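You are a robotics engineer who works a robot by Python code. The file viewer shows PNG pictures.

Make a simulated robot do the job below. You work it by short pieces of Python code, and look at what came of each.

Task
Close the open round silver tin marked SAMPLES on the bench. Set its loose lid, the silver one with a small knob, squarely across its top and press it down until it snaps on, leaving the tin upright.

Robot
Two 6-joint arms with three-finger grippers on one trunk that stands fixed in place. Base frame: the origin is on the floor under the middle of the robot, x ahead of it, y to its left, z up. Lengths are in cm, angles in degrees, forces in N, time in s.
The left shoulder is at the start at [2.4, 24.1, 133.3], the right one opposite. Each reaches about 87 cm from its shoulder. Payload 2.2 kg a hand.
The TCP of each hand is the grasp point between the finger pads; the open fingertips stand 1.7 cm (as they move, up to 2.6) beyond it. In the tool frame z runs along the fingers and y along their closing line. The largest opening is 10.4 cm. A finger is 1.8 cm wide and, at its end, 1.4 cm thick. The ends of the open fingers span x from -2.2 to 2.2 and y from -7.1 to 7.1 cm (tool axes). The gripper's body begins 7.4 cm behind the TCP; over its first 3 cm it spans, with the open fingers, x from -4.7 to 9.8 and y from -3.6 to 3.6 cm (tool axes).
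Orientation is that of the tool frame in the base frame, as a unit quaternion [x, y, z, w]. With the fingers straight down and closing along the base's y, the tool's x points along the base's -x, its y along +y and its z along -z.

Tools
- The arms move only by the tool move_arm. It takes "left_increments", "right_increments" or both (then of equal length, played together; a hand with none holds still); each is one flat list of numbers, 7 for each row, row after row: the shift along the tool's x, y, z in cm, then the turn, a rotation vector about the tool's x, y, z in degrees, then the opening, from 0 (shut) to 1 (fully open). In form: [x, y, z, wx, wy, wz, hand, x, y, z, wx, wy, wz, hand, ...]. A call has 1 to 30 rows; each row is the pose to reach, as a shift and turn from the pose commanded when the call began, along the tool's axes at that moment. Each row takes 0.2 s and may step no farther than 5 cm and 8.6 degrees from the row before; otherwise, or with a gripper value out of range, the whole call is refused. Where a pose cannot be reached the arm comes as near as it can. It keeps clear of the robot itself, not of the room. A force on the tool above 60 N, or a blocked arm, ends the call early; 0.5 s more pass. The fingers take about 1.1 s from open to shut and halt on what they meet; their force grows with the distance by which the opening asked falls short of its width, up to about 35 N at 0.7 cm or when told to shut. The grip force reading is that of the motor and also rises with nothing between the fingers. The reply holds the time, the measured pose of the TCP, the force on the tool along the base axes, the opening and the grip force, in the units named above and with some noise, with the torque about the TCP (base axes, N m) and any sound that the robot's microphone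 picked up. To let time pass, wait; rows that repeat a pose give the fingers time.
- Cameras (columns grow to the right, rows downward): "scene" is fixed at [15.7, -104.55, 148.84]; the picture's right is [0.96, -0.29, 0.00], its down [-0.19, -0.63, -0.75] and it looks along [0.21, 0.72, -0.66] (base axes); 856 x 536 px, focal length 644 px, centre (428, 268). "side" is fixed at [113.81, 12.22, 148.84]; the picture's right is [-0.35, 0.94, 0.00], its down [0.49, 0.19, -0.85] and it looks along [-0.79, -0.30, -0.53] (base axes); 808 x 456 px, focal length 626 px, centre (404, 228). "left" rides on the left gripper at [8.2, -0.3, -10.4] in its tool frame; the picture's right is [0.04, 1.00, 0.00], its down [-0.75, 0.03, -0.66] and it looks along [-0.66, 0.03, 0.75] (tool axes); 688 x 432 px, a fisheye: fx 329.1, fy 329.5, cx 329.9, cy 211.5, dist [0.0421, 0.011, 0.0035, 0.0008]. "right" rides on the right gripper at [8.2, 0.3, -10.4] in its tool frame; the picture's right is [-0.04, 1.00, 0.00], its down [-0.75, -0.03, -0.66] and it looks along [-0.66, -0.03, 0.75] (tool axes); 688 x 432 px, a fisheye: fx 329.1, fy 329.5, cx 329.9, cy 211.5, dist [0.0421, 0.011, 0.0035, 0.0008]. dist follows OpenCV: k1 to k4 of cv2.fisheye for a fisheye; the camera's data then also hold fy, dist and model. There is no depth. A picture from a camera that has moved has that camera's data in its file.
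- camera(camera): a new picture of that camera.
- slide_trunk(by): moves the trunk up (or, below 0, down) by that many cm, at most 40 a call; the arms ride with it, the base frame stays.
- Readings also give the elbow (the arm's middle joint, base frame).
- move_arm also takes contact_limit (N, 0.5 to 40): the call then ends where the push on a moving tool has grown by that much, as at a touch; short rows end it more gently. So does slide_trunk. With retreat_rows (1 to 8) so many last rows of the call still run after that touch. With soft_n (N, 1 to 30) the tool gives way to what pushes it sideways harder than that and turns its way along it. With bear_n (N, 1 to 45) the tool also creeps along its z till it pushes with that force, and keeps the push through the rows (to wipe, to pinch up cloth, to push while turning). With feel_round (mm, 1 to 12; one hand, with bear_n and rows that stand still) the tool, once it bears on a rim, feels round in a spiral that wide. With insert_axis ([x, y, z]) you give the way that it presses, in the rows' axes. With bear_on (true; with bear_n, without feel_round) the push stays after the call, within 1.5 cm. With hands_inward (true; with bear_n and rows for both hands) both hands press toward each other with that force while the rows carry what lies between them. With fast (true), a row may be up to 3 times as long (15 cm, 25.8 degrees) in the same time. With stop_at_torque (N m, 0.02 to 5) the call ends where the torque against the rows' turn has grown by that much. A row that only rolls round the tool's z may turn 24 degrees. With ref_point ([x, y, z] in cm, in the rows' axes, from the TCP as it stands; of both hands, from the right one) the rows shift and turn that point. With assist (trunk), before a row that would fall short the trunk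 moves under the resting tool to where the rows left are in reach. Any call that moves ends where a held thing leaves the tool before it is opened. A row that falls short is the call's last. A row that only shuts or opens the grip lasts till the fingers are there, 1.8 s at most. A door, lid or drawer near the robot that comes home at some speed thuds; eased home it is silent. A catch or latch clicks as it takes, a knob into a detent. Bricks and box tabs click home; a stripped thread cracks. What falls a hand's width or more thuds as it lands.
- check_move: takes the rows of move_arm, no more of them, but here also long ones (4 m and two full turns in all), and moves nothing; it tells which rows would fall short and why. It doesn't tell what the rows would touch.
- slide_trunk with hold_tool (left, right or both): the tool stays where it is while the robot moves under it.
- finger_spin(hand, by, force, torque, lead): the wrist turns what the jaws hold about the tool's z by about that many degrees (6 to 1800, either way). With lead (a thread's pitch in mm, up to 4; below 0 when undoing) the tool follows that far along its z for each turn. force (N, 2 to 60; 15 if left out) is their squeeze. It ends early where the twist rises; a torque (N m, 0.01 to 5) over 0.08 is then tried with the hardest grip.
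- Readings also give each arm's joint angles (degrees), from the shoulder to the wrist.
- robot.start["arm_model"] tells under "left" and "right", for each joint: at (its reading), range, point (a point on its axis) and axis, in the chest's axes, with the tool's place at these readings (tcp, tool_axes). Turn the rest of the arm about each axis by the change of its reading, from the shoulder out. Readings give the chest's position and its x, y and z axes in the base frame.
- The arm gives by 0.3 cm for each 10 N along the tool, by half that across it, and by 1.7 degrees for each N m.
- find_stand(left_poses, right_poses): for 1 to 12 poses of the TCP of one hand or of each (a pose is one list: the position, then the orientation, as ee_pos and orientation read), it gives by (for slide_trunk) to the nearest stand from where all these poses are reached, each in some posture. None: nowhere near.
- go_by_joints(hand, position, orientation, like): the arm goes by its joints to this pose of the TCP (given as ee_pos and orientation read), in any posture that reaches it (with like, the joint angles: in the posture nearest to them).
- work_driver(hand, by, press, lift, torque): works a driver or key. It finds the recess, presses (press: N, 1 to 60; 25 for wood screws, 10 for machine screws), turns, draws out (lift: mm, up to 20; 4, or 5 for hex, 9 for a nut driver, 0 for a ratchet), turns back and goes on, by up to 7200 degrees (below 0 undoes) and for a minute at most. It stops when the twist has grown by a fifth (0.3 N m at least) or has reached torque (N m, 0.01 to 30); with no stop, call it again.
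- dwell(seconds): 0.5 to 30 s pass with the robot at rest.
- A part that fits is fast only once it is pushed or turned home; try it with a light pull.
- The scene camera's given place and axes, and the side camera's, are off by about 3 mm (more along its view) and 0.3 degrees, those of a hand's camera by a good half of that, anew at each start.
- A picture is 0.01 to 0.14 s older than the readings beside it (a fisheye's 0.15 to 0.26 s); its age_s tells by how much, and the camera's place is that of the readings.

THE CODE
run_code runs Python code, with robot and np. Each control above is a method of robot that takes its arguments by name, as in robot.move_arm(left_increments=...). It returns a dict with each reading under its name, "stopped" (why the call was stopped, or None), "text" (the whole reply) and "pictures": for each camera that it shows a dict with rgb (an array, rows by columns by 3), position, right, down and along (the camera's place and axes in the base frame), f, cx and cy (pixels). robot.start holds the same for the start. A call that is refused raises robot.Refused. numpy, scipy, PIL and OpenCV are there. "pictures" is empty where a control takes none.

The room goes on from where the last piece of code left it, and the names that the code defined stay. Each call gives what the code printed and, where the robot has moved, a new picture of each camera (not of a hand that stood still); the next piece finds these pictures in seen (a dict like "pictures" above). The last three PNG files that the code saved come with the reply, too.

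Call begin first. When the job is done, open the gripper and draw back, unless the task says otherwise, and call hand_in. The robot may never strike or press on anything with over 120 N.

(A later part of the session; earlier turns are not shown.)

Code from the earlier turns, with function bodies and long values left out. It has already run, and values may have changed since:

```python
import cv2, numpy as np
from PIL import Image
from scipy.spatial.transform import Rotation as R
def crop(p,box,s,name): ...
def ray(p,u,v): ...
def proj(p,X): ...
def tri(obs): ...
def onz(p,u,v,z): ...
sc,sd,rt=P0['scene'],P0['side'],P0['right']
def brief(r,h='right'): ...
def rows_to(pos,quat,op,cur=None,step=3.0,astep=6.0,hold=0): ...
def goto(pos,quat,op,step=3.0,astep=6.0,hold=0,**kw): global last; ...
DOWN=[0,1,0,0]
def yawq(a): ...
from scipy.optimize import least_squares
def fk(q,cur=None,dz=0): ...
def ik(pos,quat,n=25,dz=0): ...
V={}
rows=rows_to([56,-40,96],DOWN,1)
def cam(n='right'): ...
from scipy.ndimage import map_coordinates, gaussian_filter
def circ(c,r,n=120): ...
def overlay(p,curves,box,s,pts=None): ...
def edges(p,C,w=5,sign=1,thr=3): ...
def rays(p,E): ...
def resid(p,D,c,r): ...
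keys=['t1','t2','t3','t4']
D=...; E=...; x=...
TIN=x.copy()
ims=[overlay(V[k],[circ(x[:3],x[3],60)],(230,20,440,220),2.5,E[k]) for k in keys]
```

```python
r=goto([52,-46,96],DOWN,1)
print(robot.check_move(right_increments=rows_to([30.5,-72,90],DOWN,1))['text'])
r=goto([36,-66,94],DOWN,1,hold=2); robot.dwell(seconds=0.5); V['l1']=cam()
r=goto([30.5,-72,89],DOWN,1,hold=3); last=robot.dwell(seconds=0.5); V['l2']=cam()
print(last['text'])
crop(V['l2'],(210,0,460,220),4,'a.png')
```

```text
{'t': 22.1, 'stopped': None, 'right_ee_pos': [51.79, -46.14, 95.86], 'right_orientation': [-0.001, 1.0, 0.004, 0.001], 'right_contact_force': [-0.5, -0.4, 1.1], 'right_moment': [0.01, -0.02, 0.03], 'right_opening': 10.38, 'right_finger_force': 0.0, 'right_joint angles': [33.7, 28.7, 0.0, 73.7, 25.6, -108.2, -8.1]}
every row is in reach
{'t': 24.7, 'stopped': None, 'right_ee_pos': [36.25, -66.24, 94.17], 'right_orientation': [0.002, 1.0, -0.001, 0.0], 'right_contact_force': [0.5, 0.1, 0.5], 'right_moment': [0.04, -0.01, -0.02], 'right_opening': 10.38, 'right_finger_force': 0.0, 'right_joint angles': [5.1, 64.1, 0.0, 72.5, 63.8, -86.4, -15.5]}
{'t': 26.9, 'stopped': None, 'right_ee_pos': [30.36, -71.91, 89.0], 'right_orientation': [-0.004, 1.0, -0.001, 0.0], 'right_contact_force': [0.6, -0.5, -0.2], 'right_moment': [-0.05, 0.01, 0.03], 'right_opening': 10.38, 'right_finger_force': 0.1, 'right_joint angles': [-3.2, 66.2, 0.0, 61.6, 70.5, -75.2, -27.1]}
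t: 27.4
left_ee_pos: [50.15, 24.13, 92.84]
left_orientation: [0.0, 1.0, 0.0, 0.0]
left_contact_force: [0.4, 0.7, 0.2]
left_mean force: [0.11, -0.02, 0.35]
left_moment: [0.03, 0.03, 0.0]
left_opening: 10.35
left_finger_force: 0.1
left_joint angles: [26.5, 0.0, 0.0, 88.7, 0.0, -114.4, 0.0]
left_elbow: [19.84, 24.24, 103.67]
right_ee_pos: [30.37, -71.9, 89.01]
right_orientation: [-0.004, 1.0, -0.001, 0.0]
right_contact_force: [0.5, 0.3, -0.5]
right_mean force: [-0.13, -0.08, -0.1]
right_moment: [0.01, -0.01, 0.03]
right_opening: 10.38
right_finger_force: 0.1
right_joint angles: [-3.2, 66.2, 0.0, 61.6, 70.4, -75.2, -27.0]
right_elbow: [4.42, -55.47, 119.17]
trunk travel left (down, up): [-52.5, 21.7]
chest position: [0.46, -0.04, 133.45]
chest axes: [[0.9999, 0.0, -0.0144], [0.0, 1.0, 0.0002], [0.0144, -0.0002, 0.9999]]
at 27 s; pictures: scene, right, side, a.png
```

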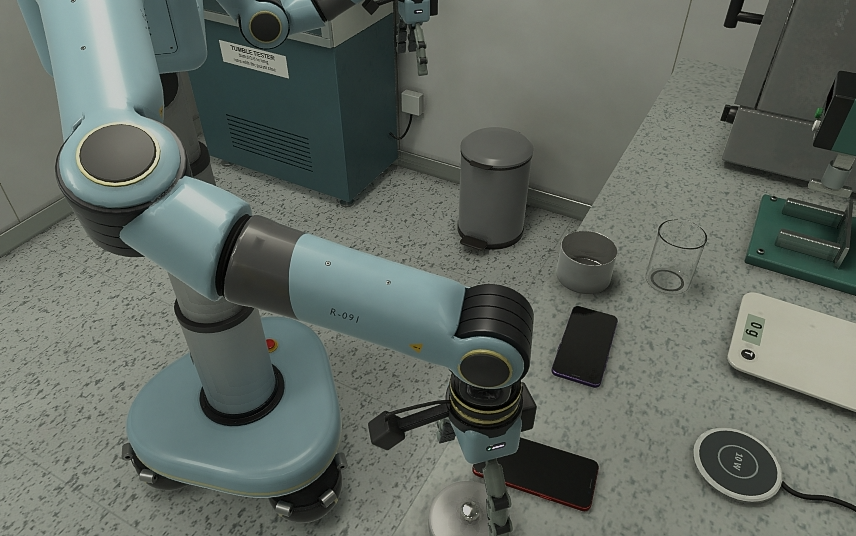

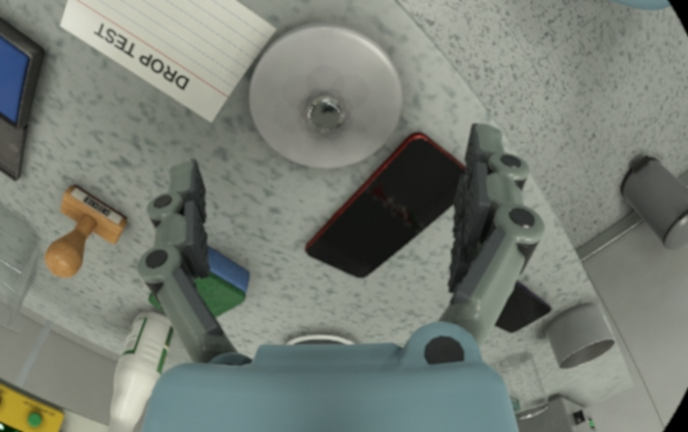

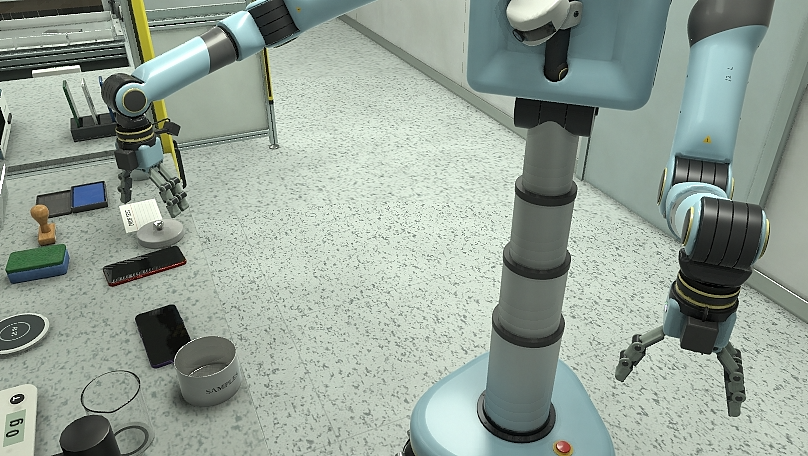

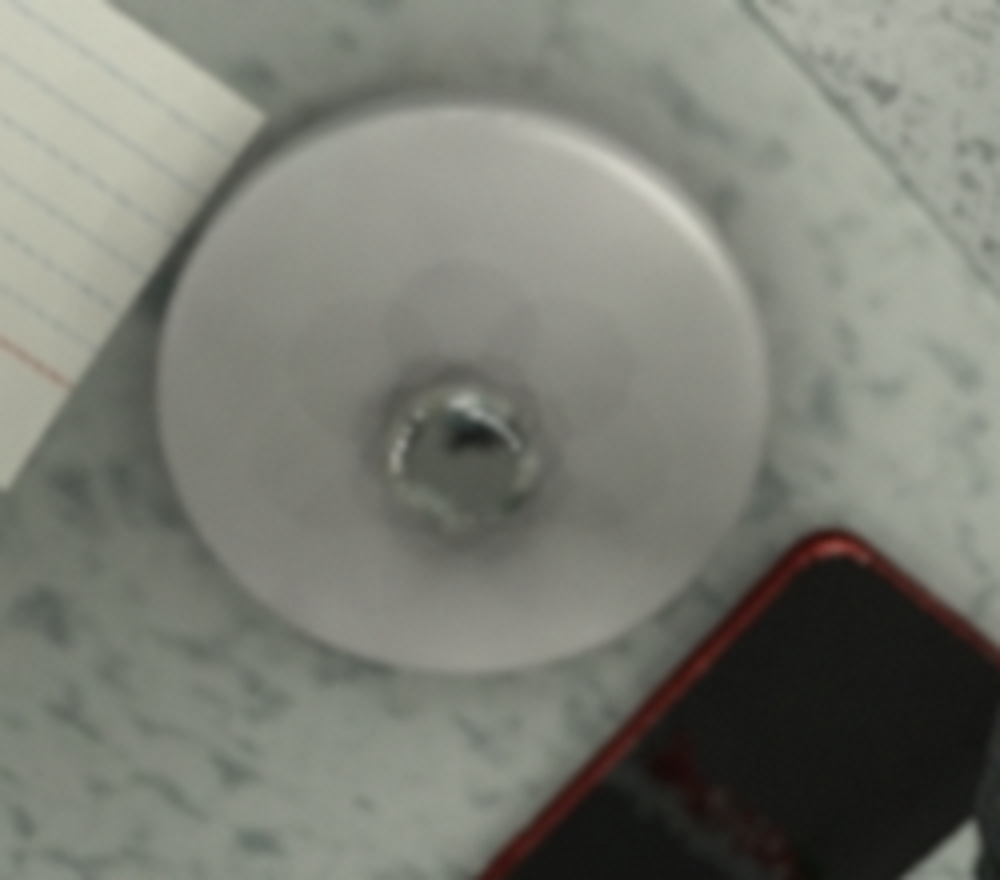

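```python
r=goto([30.3,-72,88],yawq(-70),1,hold=3); robot.dwell(seconds=0.5); V['l3']=cam()
r=goto([30.3,-72,88],yawq(60),1,hold=3); robot.dwell(seconds=0.5); V['l4']=cam()
r=goto([30.3,-72,88],yawq(0),1,hold=3); last=robot.dwell(seconds=0.5); V['l5']=cam()
K=np.array([30.2,-72.1,82.5])
def sph(p,c,r,n=40):
    d=c-p['position'];d/=np.linalg.norm(d);a=np.cross(d,[1,0,0.]);a/=np.linalg.norm(a);b=np.cross(d,a)
    t=np.linspace(0,2*np.pi,n,endpoint=False);return c+r*(np.cos(t)[:,None]*a+np.sin(t)[:,None]*b)
ims=[overlay(V[k],[circ([K[0],K[1],81.1],4.6,40),sph(V[k],K,1.0,16)],(230,0,440,200),2.5) for k in ['l2','l3','l4','l5']]
Image.fromarray(np.vstack([np.hstack(ims[:2]),np.hstack(ims[2:])])).save('a.png')
crop(sd,(125,205,195,260),12,'b.png')
crop(V['t3'],(55,270,135,345),10,'c.png')
```

```text
{'t': 30.5, 'stopped': None, 'right_ee_pos': [30.45, -71.96, 88.0], 'right_orientation': [0.575, 0.818, -0.001, 0.001], 'right_contact_force': [0.7, 0.2, -0.8], 'right_moment': [0.02, 0.04, -0.01], 'right_opening': 10.38, 'right_finger_force': 0.0, 'right_joint angles': [-1.2, 64.2, 0.0, 59.5, 68.3, -75.3, 42.1]}
{'t': 36.4, 'stopped': None, 'right_ee_pos': [30.28, -71.94, 88.03], 'right_orientation': [-0.5, 0.866, 0.002, 0.001], 'right_contact_force': [-0.5, 0.8, 0.7], 'right_moment': [-0.02, 0.02, -0.01], 'right_opening': 10.38, 'right_finger_force': 0.0, 'right_joint angles': [-1.1, 64.2, 0.0, 59.1, 68.6, -75.5, -88.5]}
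{'t': 39.8, 'stopped': None, 'right_ee_pos': [30.32, -71.98, 87.94], 'right_orientation': [-0.001, 1.0, 0.0, 0.0], 'right_contact_force': [0.1, -0.5, -0.2], 'right_moment': [0.04, 0.02, 0.06], 'right_opening': 10.38, 'right_finger_force': 0.1, 'right_joint angles': [-1.1, 64.1, 0.0, 59.2, 68.3, -75.4, -28.5]}
at 40 s; pictures: scene, right, side, a.png, b.png, c.png
```

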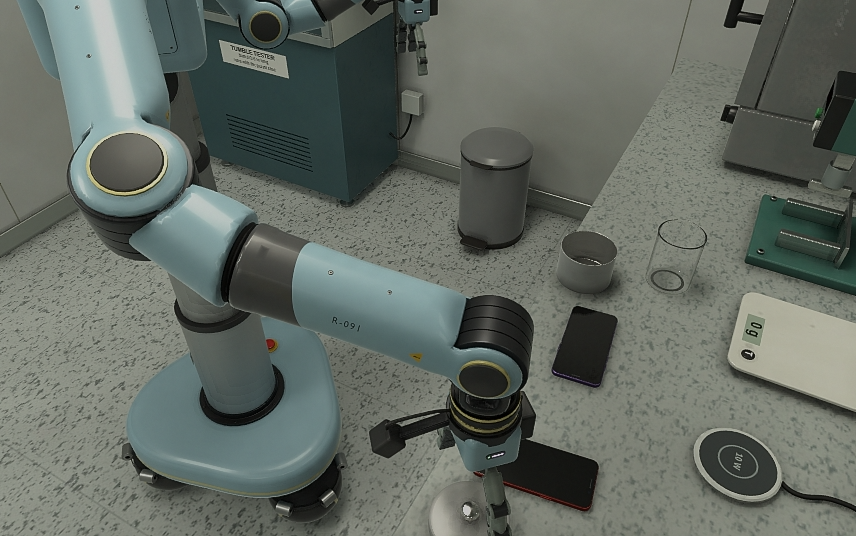

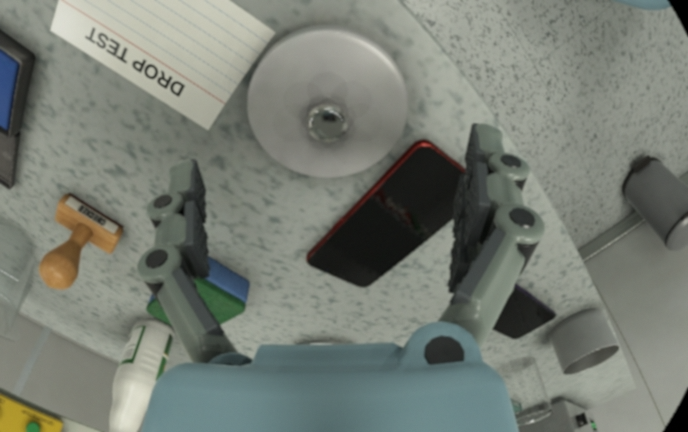

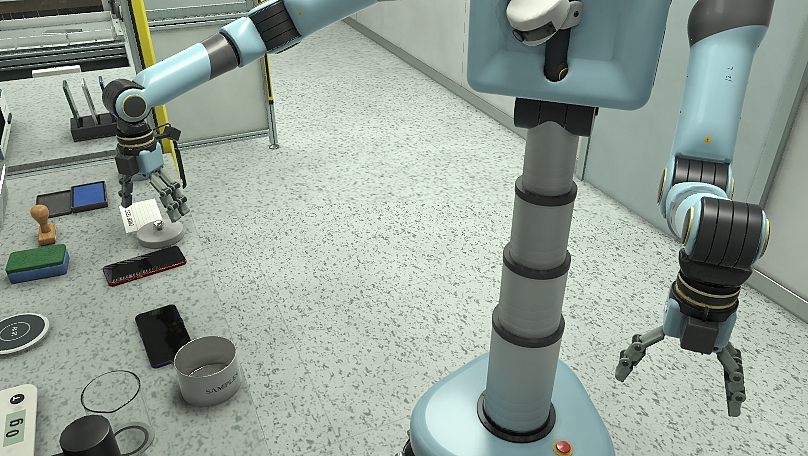

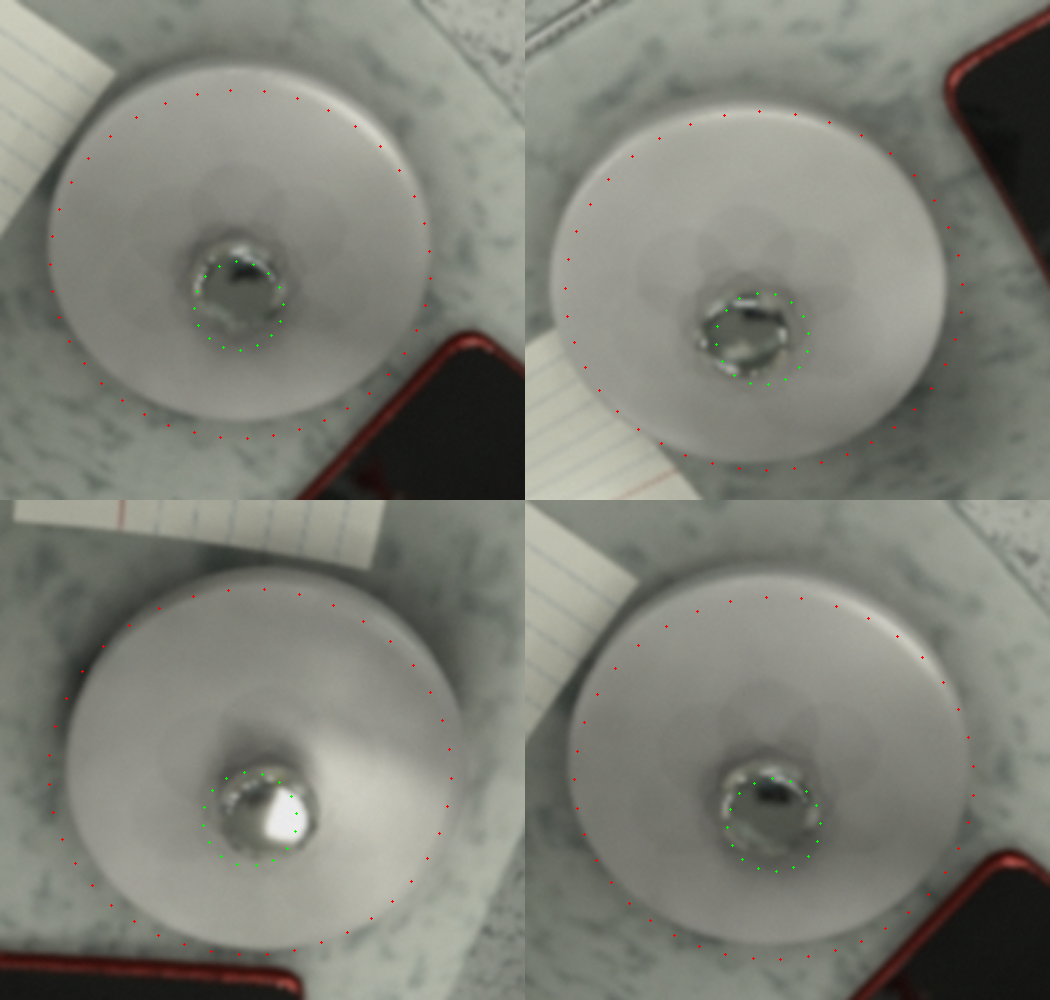

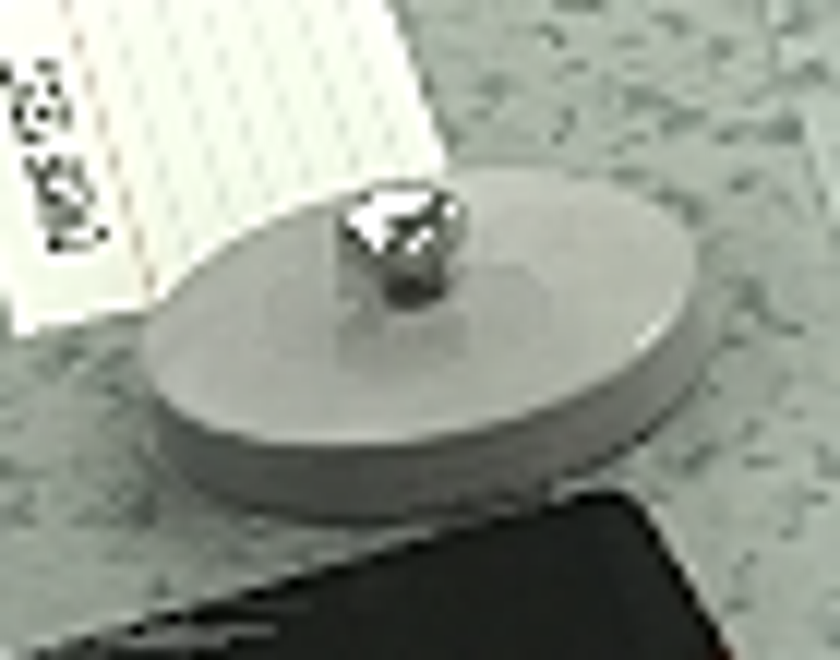

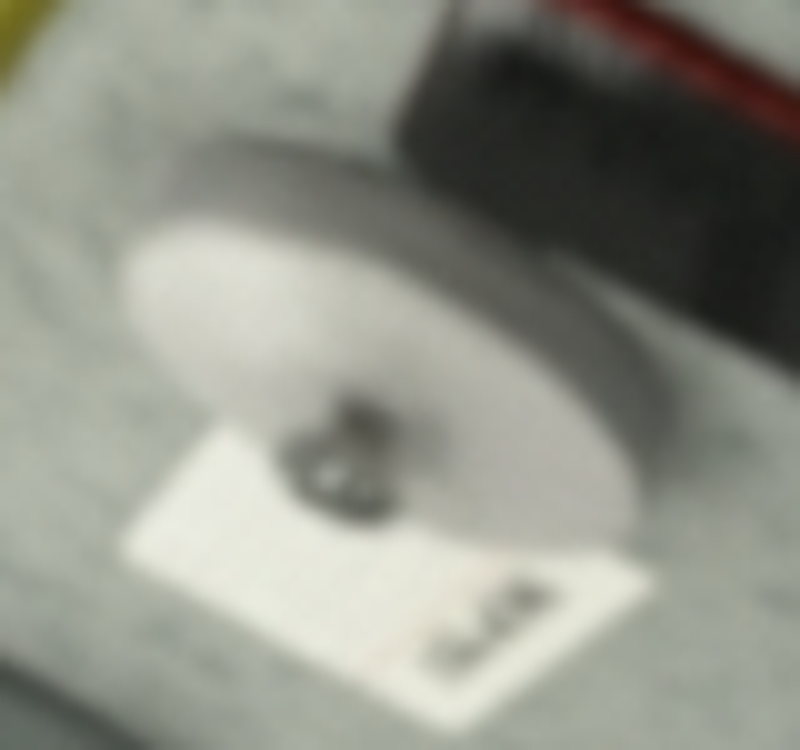

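```python
sift=cv2.SIFT_create(contrastThreshold=0.008)
def feats(p):
    g=cv2.cvtColor(p['rgb'],cv2.COLOR_RGB2GRAY);m=np.full(g.shape,255,np.uint8)
    m[315:,130:530]=0;m[150:,130:240]=0;m[115:,435:550]=0
    k,d=sift.detectAndCompute(g,m);return np.array([a.pt for a in k]),d
def undist(p,uv):
    Km=np.array([[p['f'],0,p['cx']],[0,p['fy'],p['cy']],[0,0,1]])
    xy=cv2.fisheye.undistortPoints(np.asarray(uv,float).reshape(-1,1,2),Km,np.array(p['dist'],float))[:,0]
    d=np.c_[xy,np.ones(len(xy))];return d/np.linalg.norm(d,axis=1)[:,None]
def Rc(p): return np.stack([p['right'],p['down'],p['along']],1)
def hit(p,d,z,m=np.zeros(6)):
    Rw=Rc(p)@R.from_rotvec(np.radians(m[3:])).as_matrix();o=p['position']+Rc(p)@m[:3];D=d@Rw.T
    return o+D*((z-o[2])/D[:,2])[:,None]
F={k:feats(V[k]) for k in V}
pairs=[]
for grp in (['l0','l1','l2','l3','l4','l5'],['t1','t2','t3','t4','r1']):
  for i,a in enumerate(grp):
    for b in grp[i+1:]:
        ms=[m for m,n in cv2.BFMatcher().knnMatch(F[a][1],F[b][1],k=2) if m.distance<.8*n.distance]
        da=undist(V[a],F[a][0][[m.queryIdx for m in ms]]);db=undist(V[b],F[b][0][[m.trainIdx for m in ms]])
        Xa,Xb=hit(V[a],da,79.7),hit(V[b],db,79.7)
        ok=(np.linalg.norm(Xa-Xb,axis=1)<.6)&(np.linalg.norm(Xa-V[a]['position'],axis=1)<36)&(np.linalg.norm(Xa-V[b]['position'],axis=1)<36)
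        print(a,b,ok.sum(),end='; ')
        if ok.sum()>4: pairs.append((a,b,da[ok],db[ok]))
ks=sorted({k for p in pairs for k in p[:2]})
def f(x):
    z=x[0];m=x[1:7];dm={k:x[7+6*i:13+6*i] for i,k in enumerate(ks)}
    out=[(hit(V[a],da,z,m+dm[a])-hit(V[b],db,z,m+dm[b]))[:,:2].ravel()/.06 for a,b,da,db in pairs]
    return np.concatenate(out+[m[:3]/.18,m[3:]/.18]+[np.r_[d[:3]/.02,d[3:]/.04] for d in dm.values()])
s=least_squares(f,np.r_[79.7,np.zeros(6+6*len(ks))],loss='soft_l1');print('\n',s.x[:7],np.median(np.abs(s.fun)));print(dict(zip(ks,s.x[7:].reshape(-1,6).round(2))))
ZB=s.x[0];MOUNT=s.x[1:7]
def fix(p):
    q=dict(p);Rw=Rc(p)@R.from_rotvec(np.radians(MOUNT[3:])).as_matrix();q['position']=p['position']+Rc(p)@MOUNT[:3];q['right'],q['down'],q['along']=Rw.T;return q
W={k:fix(v) for k,v in V.items()}
x=TIN.copy();keys=['t1','t2','t3','t4']
for w in (6,4,3):
    E={k:edges(W[k],circ(x[:3],x[3]),w) for k in keys};D={k:rays(W[k],E[k]) for k in keys}
    s=least_squares(lambda x:np.concatenate([resid(W[k],D[k],x[:3],x[3]) for k in keys]),x,loss='soft_l1',f_scale=.03);x=s.x;print(x,np.median(np.abs(s.fun)))
for k in keys:
    s=least_squares(lambda y:resid(W[k],D[k],[y[0],y[1],x[2]],y[2]),x[[0,1,3]],loss='soft_l1',f_scale=.02);print(k,s.x)
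TIN2=x
kn=[('l2',230+239/2.5,287/2.5),('l3',230+(744-525)/2.5,333/2.5),('l4',230+269/2.5,(812-500)/2.5),('l5',230+(771-525)/2.5,(809-500)/2.5)]
print(tri([(W[k],u-.3,v-.3) for k,u,v in kn]))
```

```text
l0 l1 242; l0 l2 63; l0 l3 62; l0 l4 56; l0 l5 62; l1 l2 116; l1 l3 221; l1 l4 68; l1 l5 108; l2 l3 93; l2 l4 66; l2 l5 572; l3 l4 34; l3 l5 73; l4 l5 64; t1 t2 100; t1 t3 21; t1 t4 22; t1 r1 0; t2 t3 135; t2 t4 21; t2 r1 0; t3 t4 46; t3 r1 0; t4 r1 0; 
 [ 8.03404449e+01  2.18742440e-02  2.98297028e-01  1.63652235e-01
 -7.55708228e-03 -3.16573072e-02 -6.98668934e-02] 0.30143684773431545
{'l0': array([ 0.  , -0.02,  0.08,  0.02,  0.08,  0.08]), 'l1': array([-0.06, -0.09, -0.03,  0.02, -0.01,  0.05]), 'l2': array([ 0.  ,  0.  ,  0.04, -0.13,  0.08, -0.05]), 'l3': array([-0.01,  0.  , -0.06, -0.03, -0.01, -0.01]), 'l4': array([-0.  , -0.  , -0.06,  0.06,  0.01, -0.03]), 'l5': array([ 0.18,  0.05,  0.04,  0.09, -0.11,  0.01]), 't1': array([ 0.15,  0.15,  0.05, -0.07,  0.04, -0.01]), 't2': array([ 0.02, -0.07, -0.12,  0.01,  0.03,  0.02]), 't3': array([-0.02,  0.01,  0.04, -0.01, -0.17, -0.01]), 't4': array([-0.02,  0.  , -0.02, -0.  , -0.09, -0.02])}
[ 61.10301045 -37.9472159   85.82037607   4.23877698] 0.04959930618507835
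[ 61.12033371 -37.97040489  85.80231051   4.24030935] 0.03771941467512452
[ 61.13078483 -37.98466199  85.74723691   4.24271639] 0.025163370511669392
t1 [ 61.0857206  -37.97041302   4.22255477]
t2 [ 61.47452754 -37.86663767   4.31825271]
t3 [ 61.14778781 -38.00814257   4.25003281]
t4 [ 61.06356999 -37.61303056   4.26214998]
(array([ 29.7894905 , -72.06728019,  83.27887749]), [0.03, 0.03, 0.04, 0.07])
at 40 s; pictures: none, as the robot has not moved
```

```python
r=goto([29.8,-72.05,87.5],DOWN,0.36,hold=6); last=robot.dwell(seconds=0.5); V['l6']=cam()
crop(V['l6'],(210,0,460,260),4,'a.png')
crop(cam('side'),(110,170,210,260),9,'b.png')
```

```text
{'t': 41.8, 'stopped': None, 'right_ee_pos': [29.78, -71.99, 87.47], 'right_orientation': [0.001, 1.0, 0.0, 0.0], 'right_contact_force': [0.2, 0.7, -0.4], 'right_moment': [0.0, -0.02, 0.03], 'right_opening': 3.71, 'right_finger_force': 0.0, 'right_joint angles': [-2.3, 64.3, 0.0, 59.2, 69.1, -74.4, -28.4]}
at 42 s; pictures: scene, right, side, a.png, b.png
```

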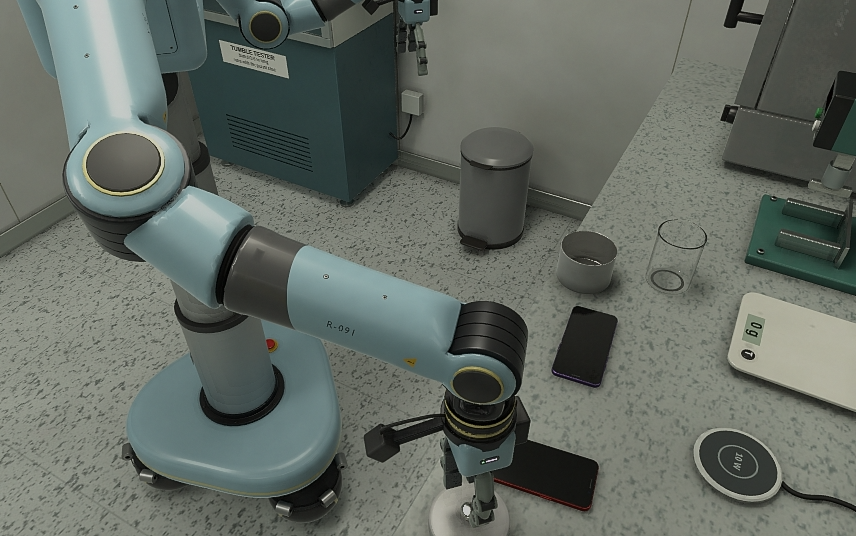

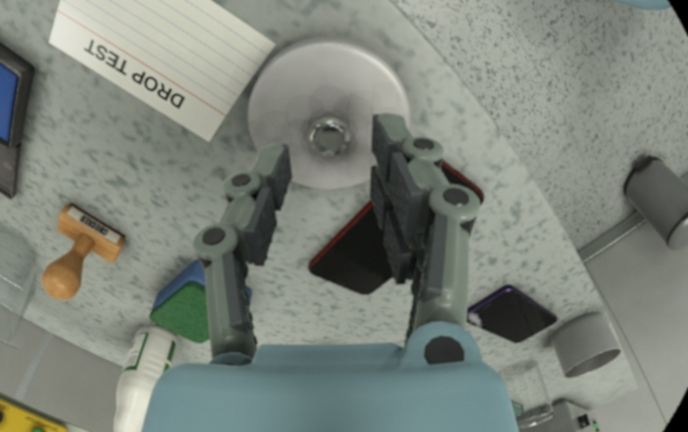

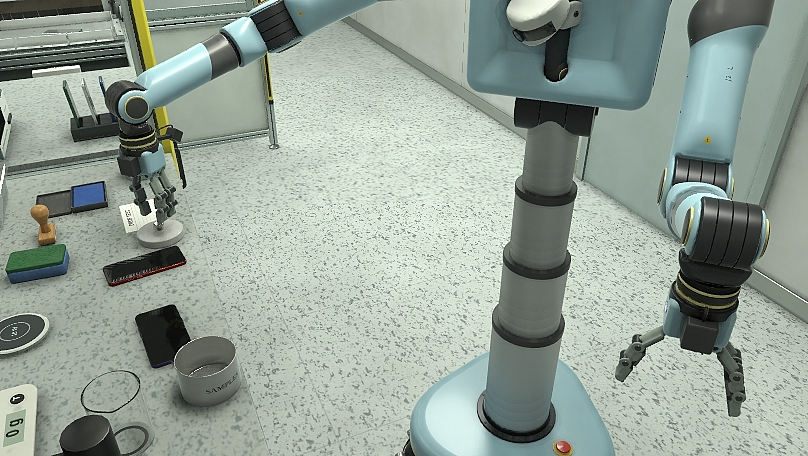

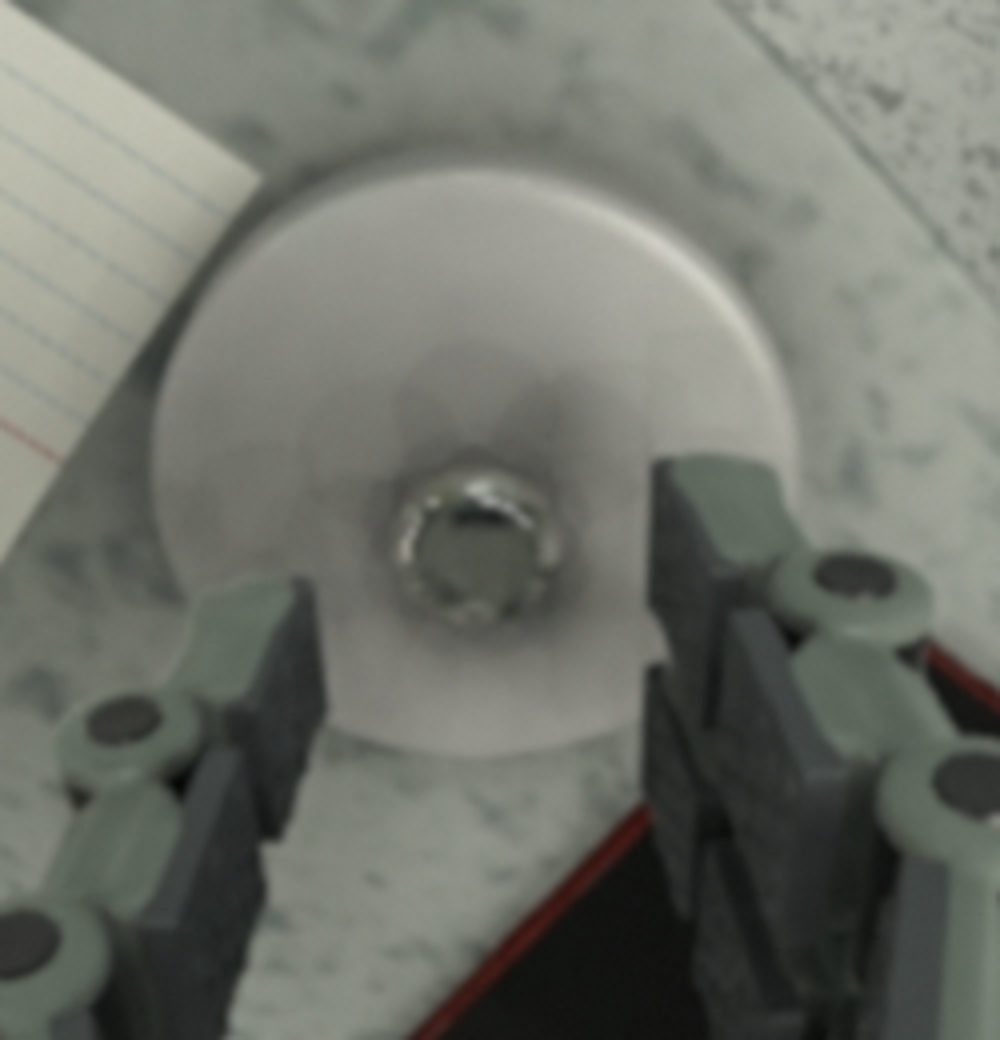

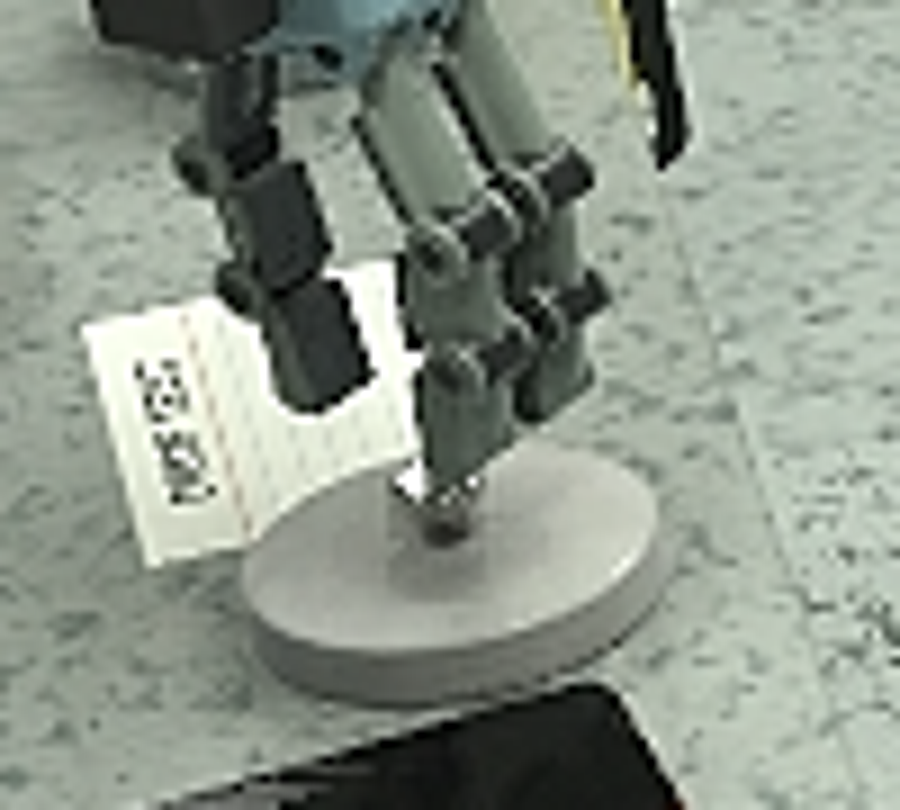

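```python
r=goto([29.8,-72.05,85.3],DOWN,0.36,step=1.0,contact_limit=3)
r=goto([29.8,-72.05,83.2],DOWN,0.36,step=0.15,contact_limit=2.5)
last=robot.dwell(seconds=0.5);print(last['text']);V['l7']=cam()
crop(V['l7'],(210,40,460,280),4,'a.png')
crop(cam('side'),(110,180,210,260),9,'b.png')
```

```text
{'t': 43.7, 'stopped': None, 'right_ee_pos': [29.85, -72.26, 85.3], 'right_orientation': [0.001, 1.0, 0.0, 0.0], 'right_contact_force': [1.0, 0.3, 0.4], 'right_moment': [0.01, 0.0, 0.03], 'right_opening': 3.71, 'right_finger_force': 0.1, 'right_joint angles': [1.5, 60.5, 0.0, 54.7, 64.9, -74.1, -31.4]}
{'t': 46.2, 'stopped': "stopped in row 10 (right hand): the force on the tool changed by as much as was asked; the commanded pose now lies on the row's line, as far along as the tool got", 'right_ee_pos': [29.77, -72.11, 84.38], 'right_orientation': [0.001, 1.0, 0.0, 0.0], 'right_contact_force': [-0.2, 0.3, 1.9], 'right_moment': [0.03, -0.01, 0.0], 'right_opening': 3.71, 'right_finger_force': 0.1, 'right_joint angles': [2.6, 59.2, 0.0, 53.0, 63.5, -73.5, -32.4]}
t: 46.7
left_ee_pos: [50.15, 24.14, 92.85]
left_orientation: [0.0, 1.0, 0.0, 0.0]
left_contact_force: [0.2, 0.6, 0.5]
left_mean force: [-0.01, 0.55, -0.07]
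left_moment: [-0.02, -0.04, -0.01]
left_opening: 10.35
left_finger_force: 0.1
left_joint angles: [26.5, 0.0, 0.0, 88.7, 0.0, -114.4, 0.0]
left_elbow: [19.84, 24.24, 103.67]
right_ee_pos: [29.78, -72.11, 84.38]
right_orientation: [0.001, 1.0, 0.0, 0.0]
right_contact_force: [-0.4, -0.5, 1.3]
right_mean force: [-0.36, -0.28, 1.34]
right_moment: [0.03, 0.05, -0.01]
right_opening: 3.71
right_finger_force: 0.0
right_joint angles: [2.6, 59.2, 0.0, 53.0, 63.5, -73.5, -32.4]
right_elbow: [6.18, -53.45, 115.86]
trunk travel left (down, up): [-52.6, 21.6]
chest position: [0.45, -0.03, 133.45]
chest axes: [[0.9999, 0.0, -0.0143], [0.0, 1.0, 0.0001], [0.0143, -0.0001, 0.9999]]
at 47 s; pictures: scene, right, side, a.png, b.png
```

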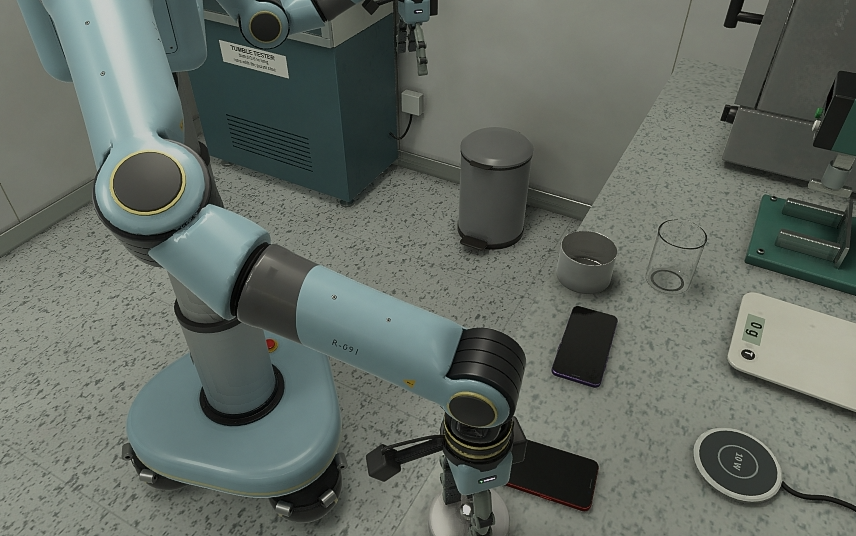

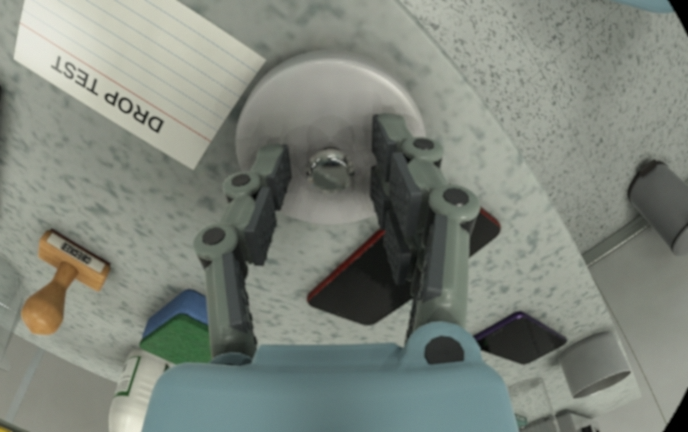

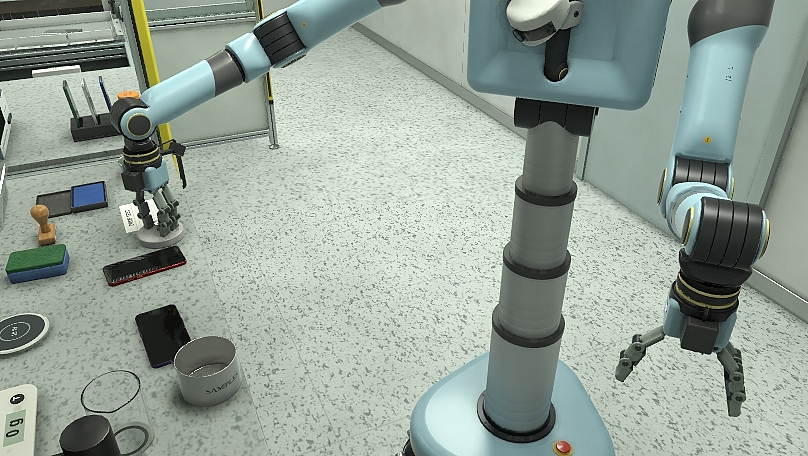

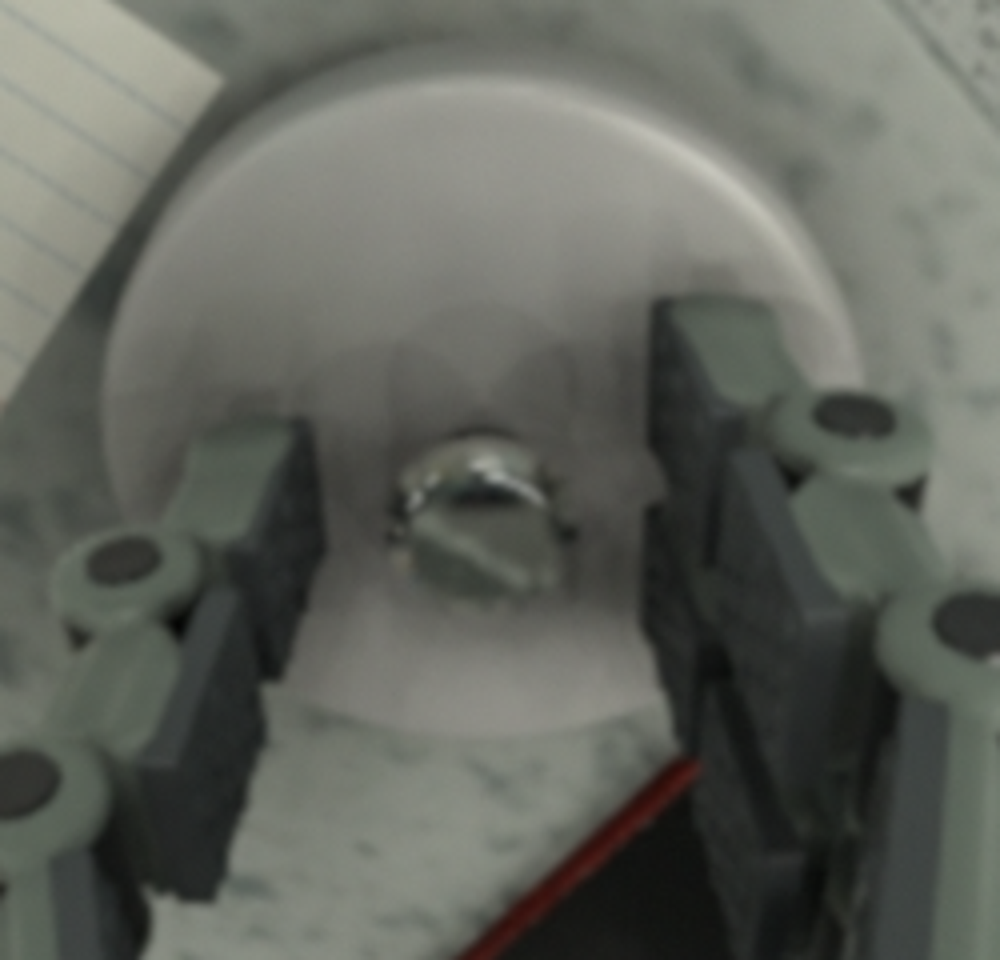

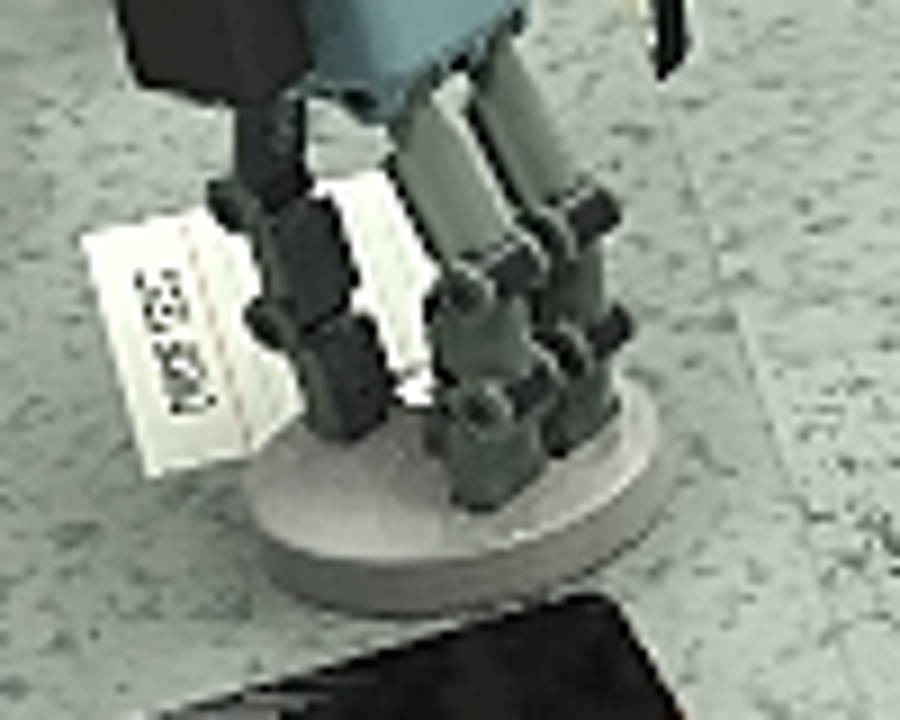

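```python
def rel(rows,**kw):
    global last
    last=robot.move_arm(right_increments=[float(v) for r in rows for v in r],**kw);brief(last);return last
rel([[0,0,-.13,0,0,0,.36]]*2)
rel([[0,0,0,0,0,0,o] for o in (.30,.26,.22,.18,.14,.1,0,0,0)])
last=robot.dwell(seconds=0.5);print(last['text']);V['g0']=cam();G0=last
crop(V['g0'],(210,40,460,280),4,'a.png')
```

```text
{'t': 47.4, 'stopped': None, 'right_ee_pos': [29.86, -72.01, 84.44], 'right_orientation': [0.001, 1.0, 0.0, 0.0], 'right_contact_force': [0.2, 0.0, 0.1], 'right_moment': [-0.04, 0.04, 0.03], 'right_opening': 3.71, 'right_finger_force': 0.1, 'right_joint angles': [2.3, 59.4, 0.0, 53.4, 63.8, -73.5, -32.1]}
{'t': 49.9, 'stopped': None, 'right_ee_pos': [29.76, -72.18, 84.49], 'right_orientation': [0.001, 1.0, 0.0, -0.001], 'right_contact_force': [0.2, -0.2, 0.3], 'right_moment': [-0.05, -0.01, -0.03], 'right_opening': 1.81, 'right_finger_force': 34.6, 'right_joint angles': [2.4, 59.4, 0.0, 53.2, 63.7, -73.6, -32.3]}
t: 50.4
left_ee_pos: [50.15, 24.13, 92.84]
left_orientation: [0.0, 1.0, 0.0, 0.0]
left_contact_force: [0.9, -0.3, 0.1]
left_mean force: [-0.29, 0.22, 0.03]
left_moment: [-0.03, -0.01, -0.03]
left_opening: 10.35
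left_finger_force: 0.2
left_joint angles: [26.5, 0.0, 0.0, 88.7, 0.0, -114.4, 0.0]
left_elbow: [19.84, 24.24, 103.67]
right_ee_pos: [29.76, -72.18, 84.49]
right_orientation: [0.001, 1.0, 0.0, -0.001]
right_contact_force: [0.0, -0.3, 1.6]
right_mean force: [0.13, -0.04, 0.66]
right_moment: [-0.08, 0.02, -0.02]
right_opening: 1.81
right_finger_force: 35.5
right_joint angles: [2.4, 59.4, 0.0, 53.2, 63.7, -73.6, -32.3]
right_elbow: [5.74, -53.64, 115.85]
trunk travel left (down, up): [-52.6, 21.6]
chest position: [0.45, -0.03, 133.45]
chest axes: [[0.9999, 0.0, -0.0144], [0.0, 1.0, 0.0002], [0.0144, -0.0002, 0.9999]]
at 50 s; pictures: scene, right, side, a.png
```

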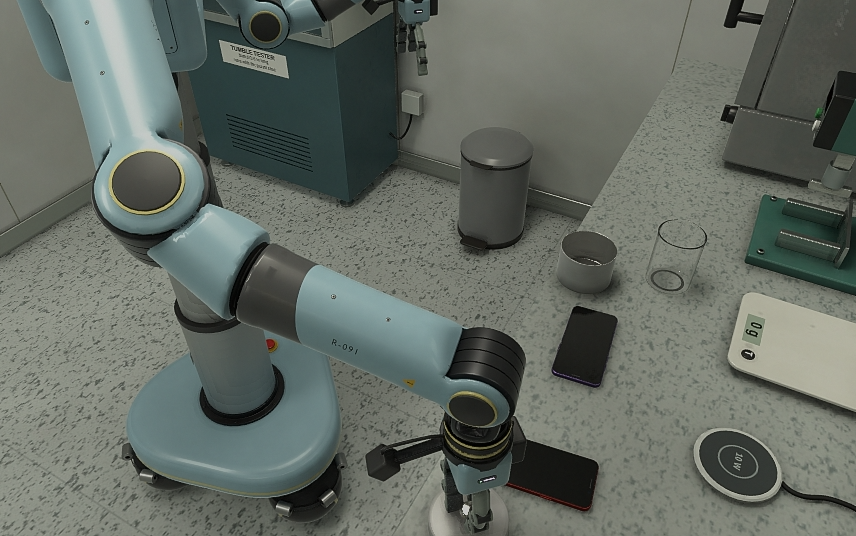

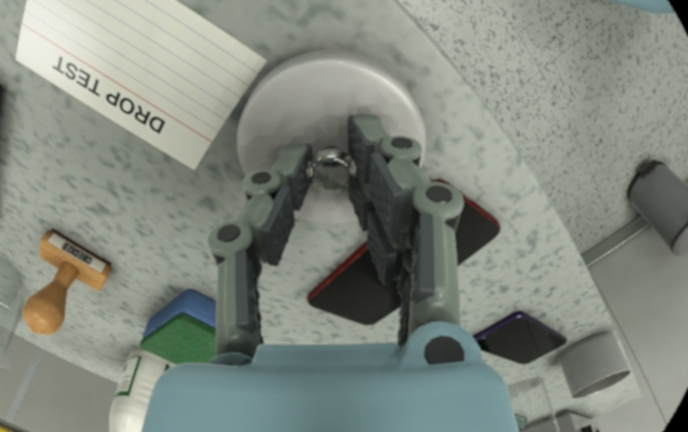

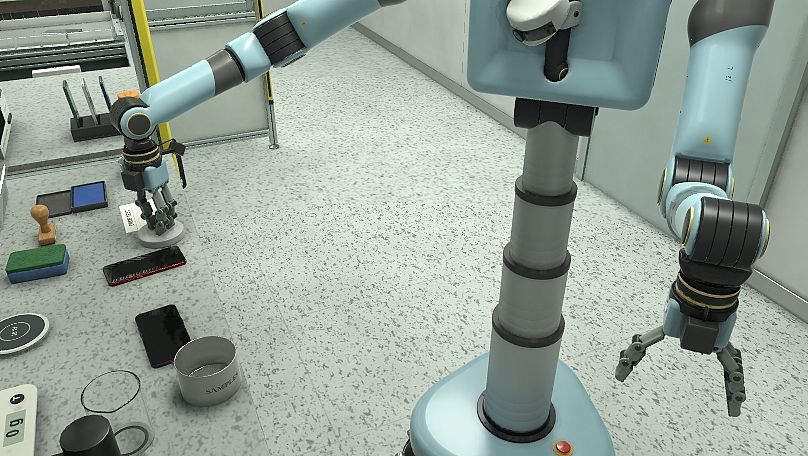

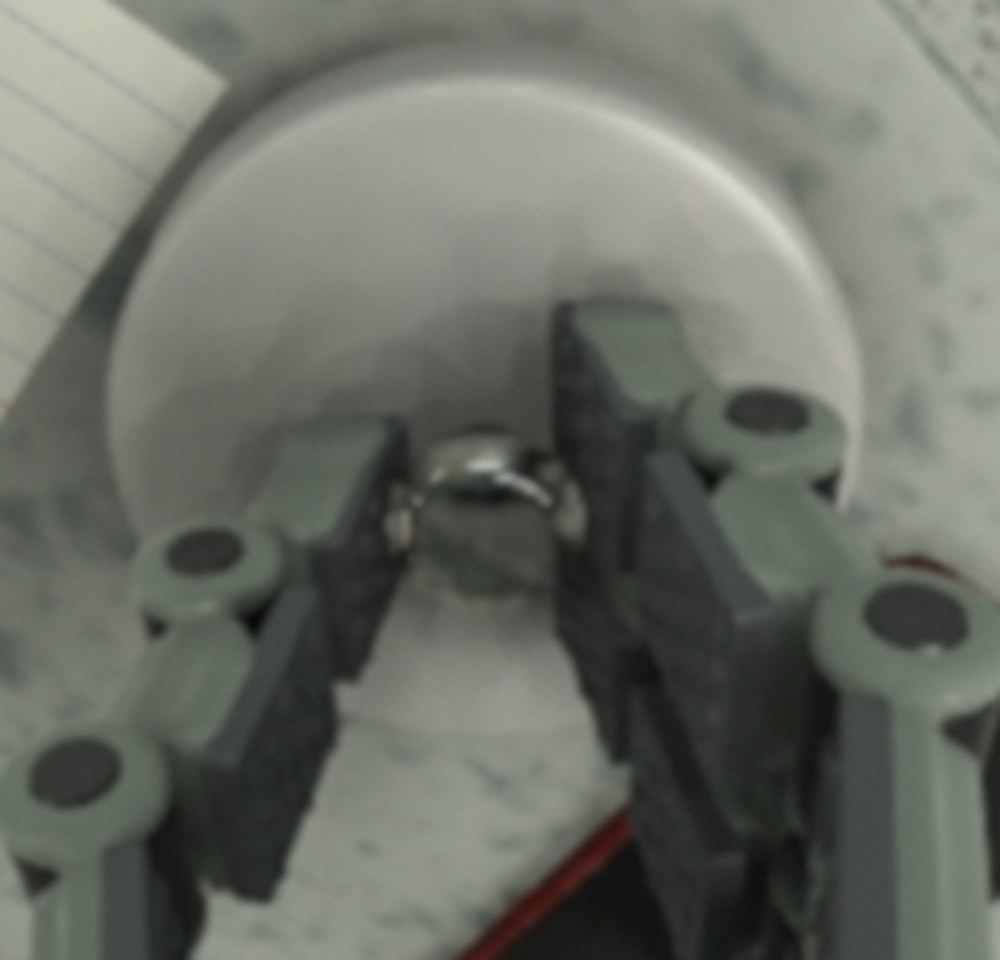

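```python
rel([[0,0,-z,0,0,0,0] for z in (.2,.5,1,1.7,2.5,3.5,4.5,5,5)])
last=robot.dwell(seconds=0.5);print(last['text']);V['g1']=cam()
crop(V['g1'],(210,40,460,280),4,'a.png')
crop(cam('side'),(110,160,210,260),9,'b.png')
```

```text
{'t': 52.3, 'stopped': None, 'right_ee_pos': [29.76, -71.98, 89.37], 'right_orientation': [0.001, 1.0, 0.001, -0.001], 'right_contact_force': [-0.7, 0.6, -0.3], 'right_moment': [-0.01, -0.05, -0.01], 'right_opening': 1.81, 'right_finger_force': 34.8, 'right_joint angles': [-5.3, 67.7, 0.0, 62.3, 72.8, -74.4, -26.3]}
t: 52.8
left_ee_pos: [50.15, 24.13, 92.84]
left_orientation: [0.0, 1.0, 0.0, 0.0]
left_contact_force: [0.0, 0.2, -0.7]
left_mean force: [0.1, 0.09, -0.17]
left_moment: [0.0, 0.01, -0.02]
left_opening: 10.35
left_finger_force: 0.1
left_joint angles: [26.5, 0.0, 0.0, 88.7, 0.0, -114.4, 0.0]
left_elbow: [19.84, 24.24, 103.67]
right_ee_pos: [29.75, -72.0, 89.34]
right_orientation: [0.001, 1.0, 0.001, -0.001]
right_contact_force: [-0.6, 0.1, -0.9]
right_mean force: [-0.36, -0.13, -0.71]
right_moment: [-0.01, -0.01, 0.0]
right_opening: 1.81
right_finger_force: 34.4
right_joint angles: [-5.2, 67.6, 0.0, 62.2, 72.8, -74.5, -26.4]
right_elbow: [3.91, -56.2, 120.17]
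trunk travel left (down, up): [-52.6, 21.6]
chest position: [0.46, -0.04, 133.45]
chest axes: [[0.9999, 0.0, -0.0144], [0.0, 1.0, 0.0002], [0.0144, -0.0002, 0.9999]]
at 53 s; pictures: scene, right, side, a.png, b.png
```

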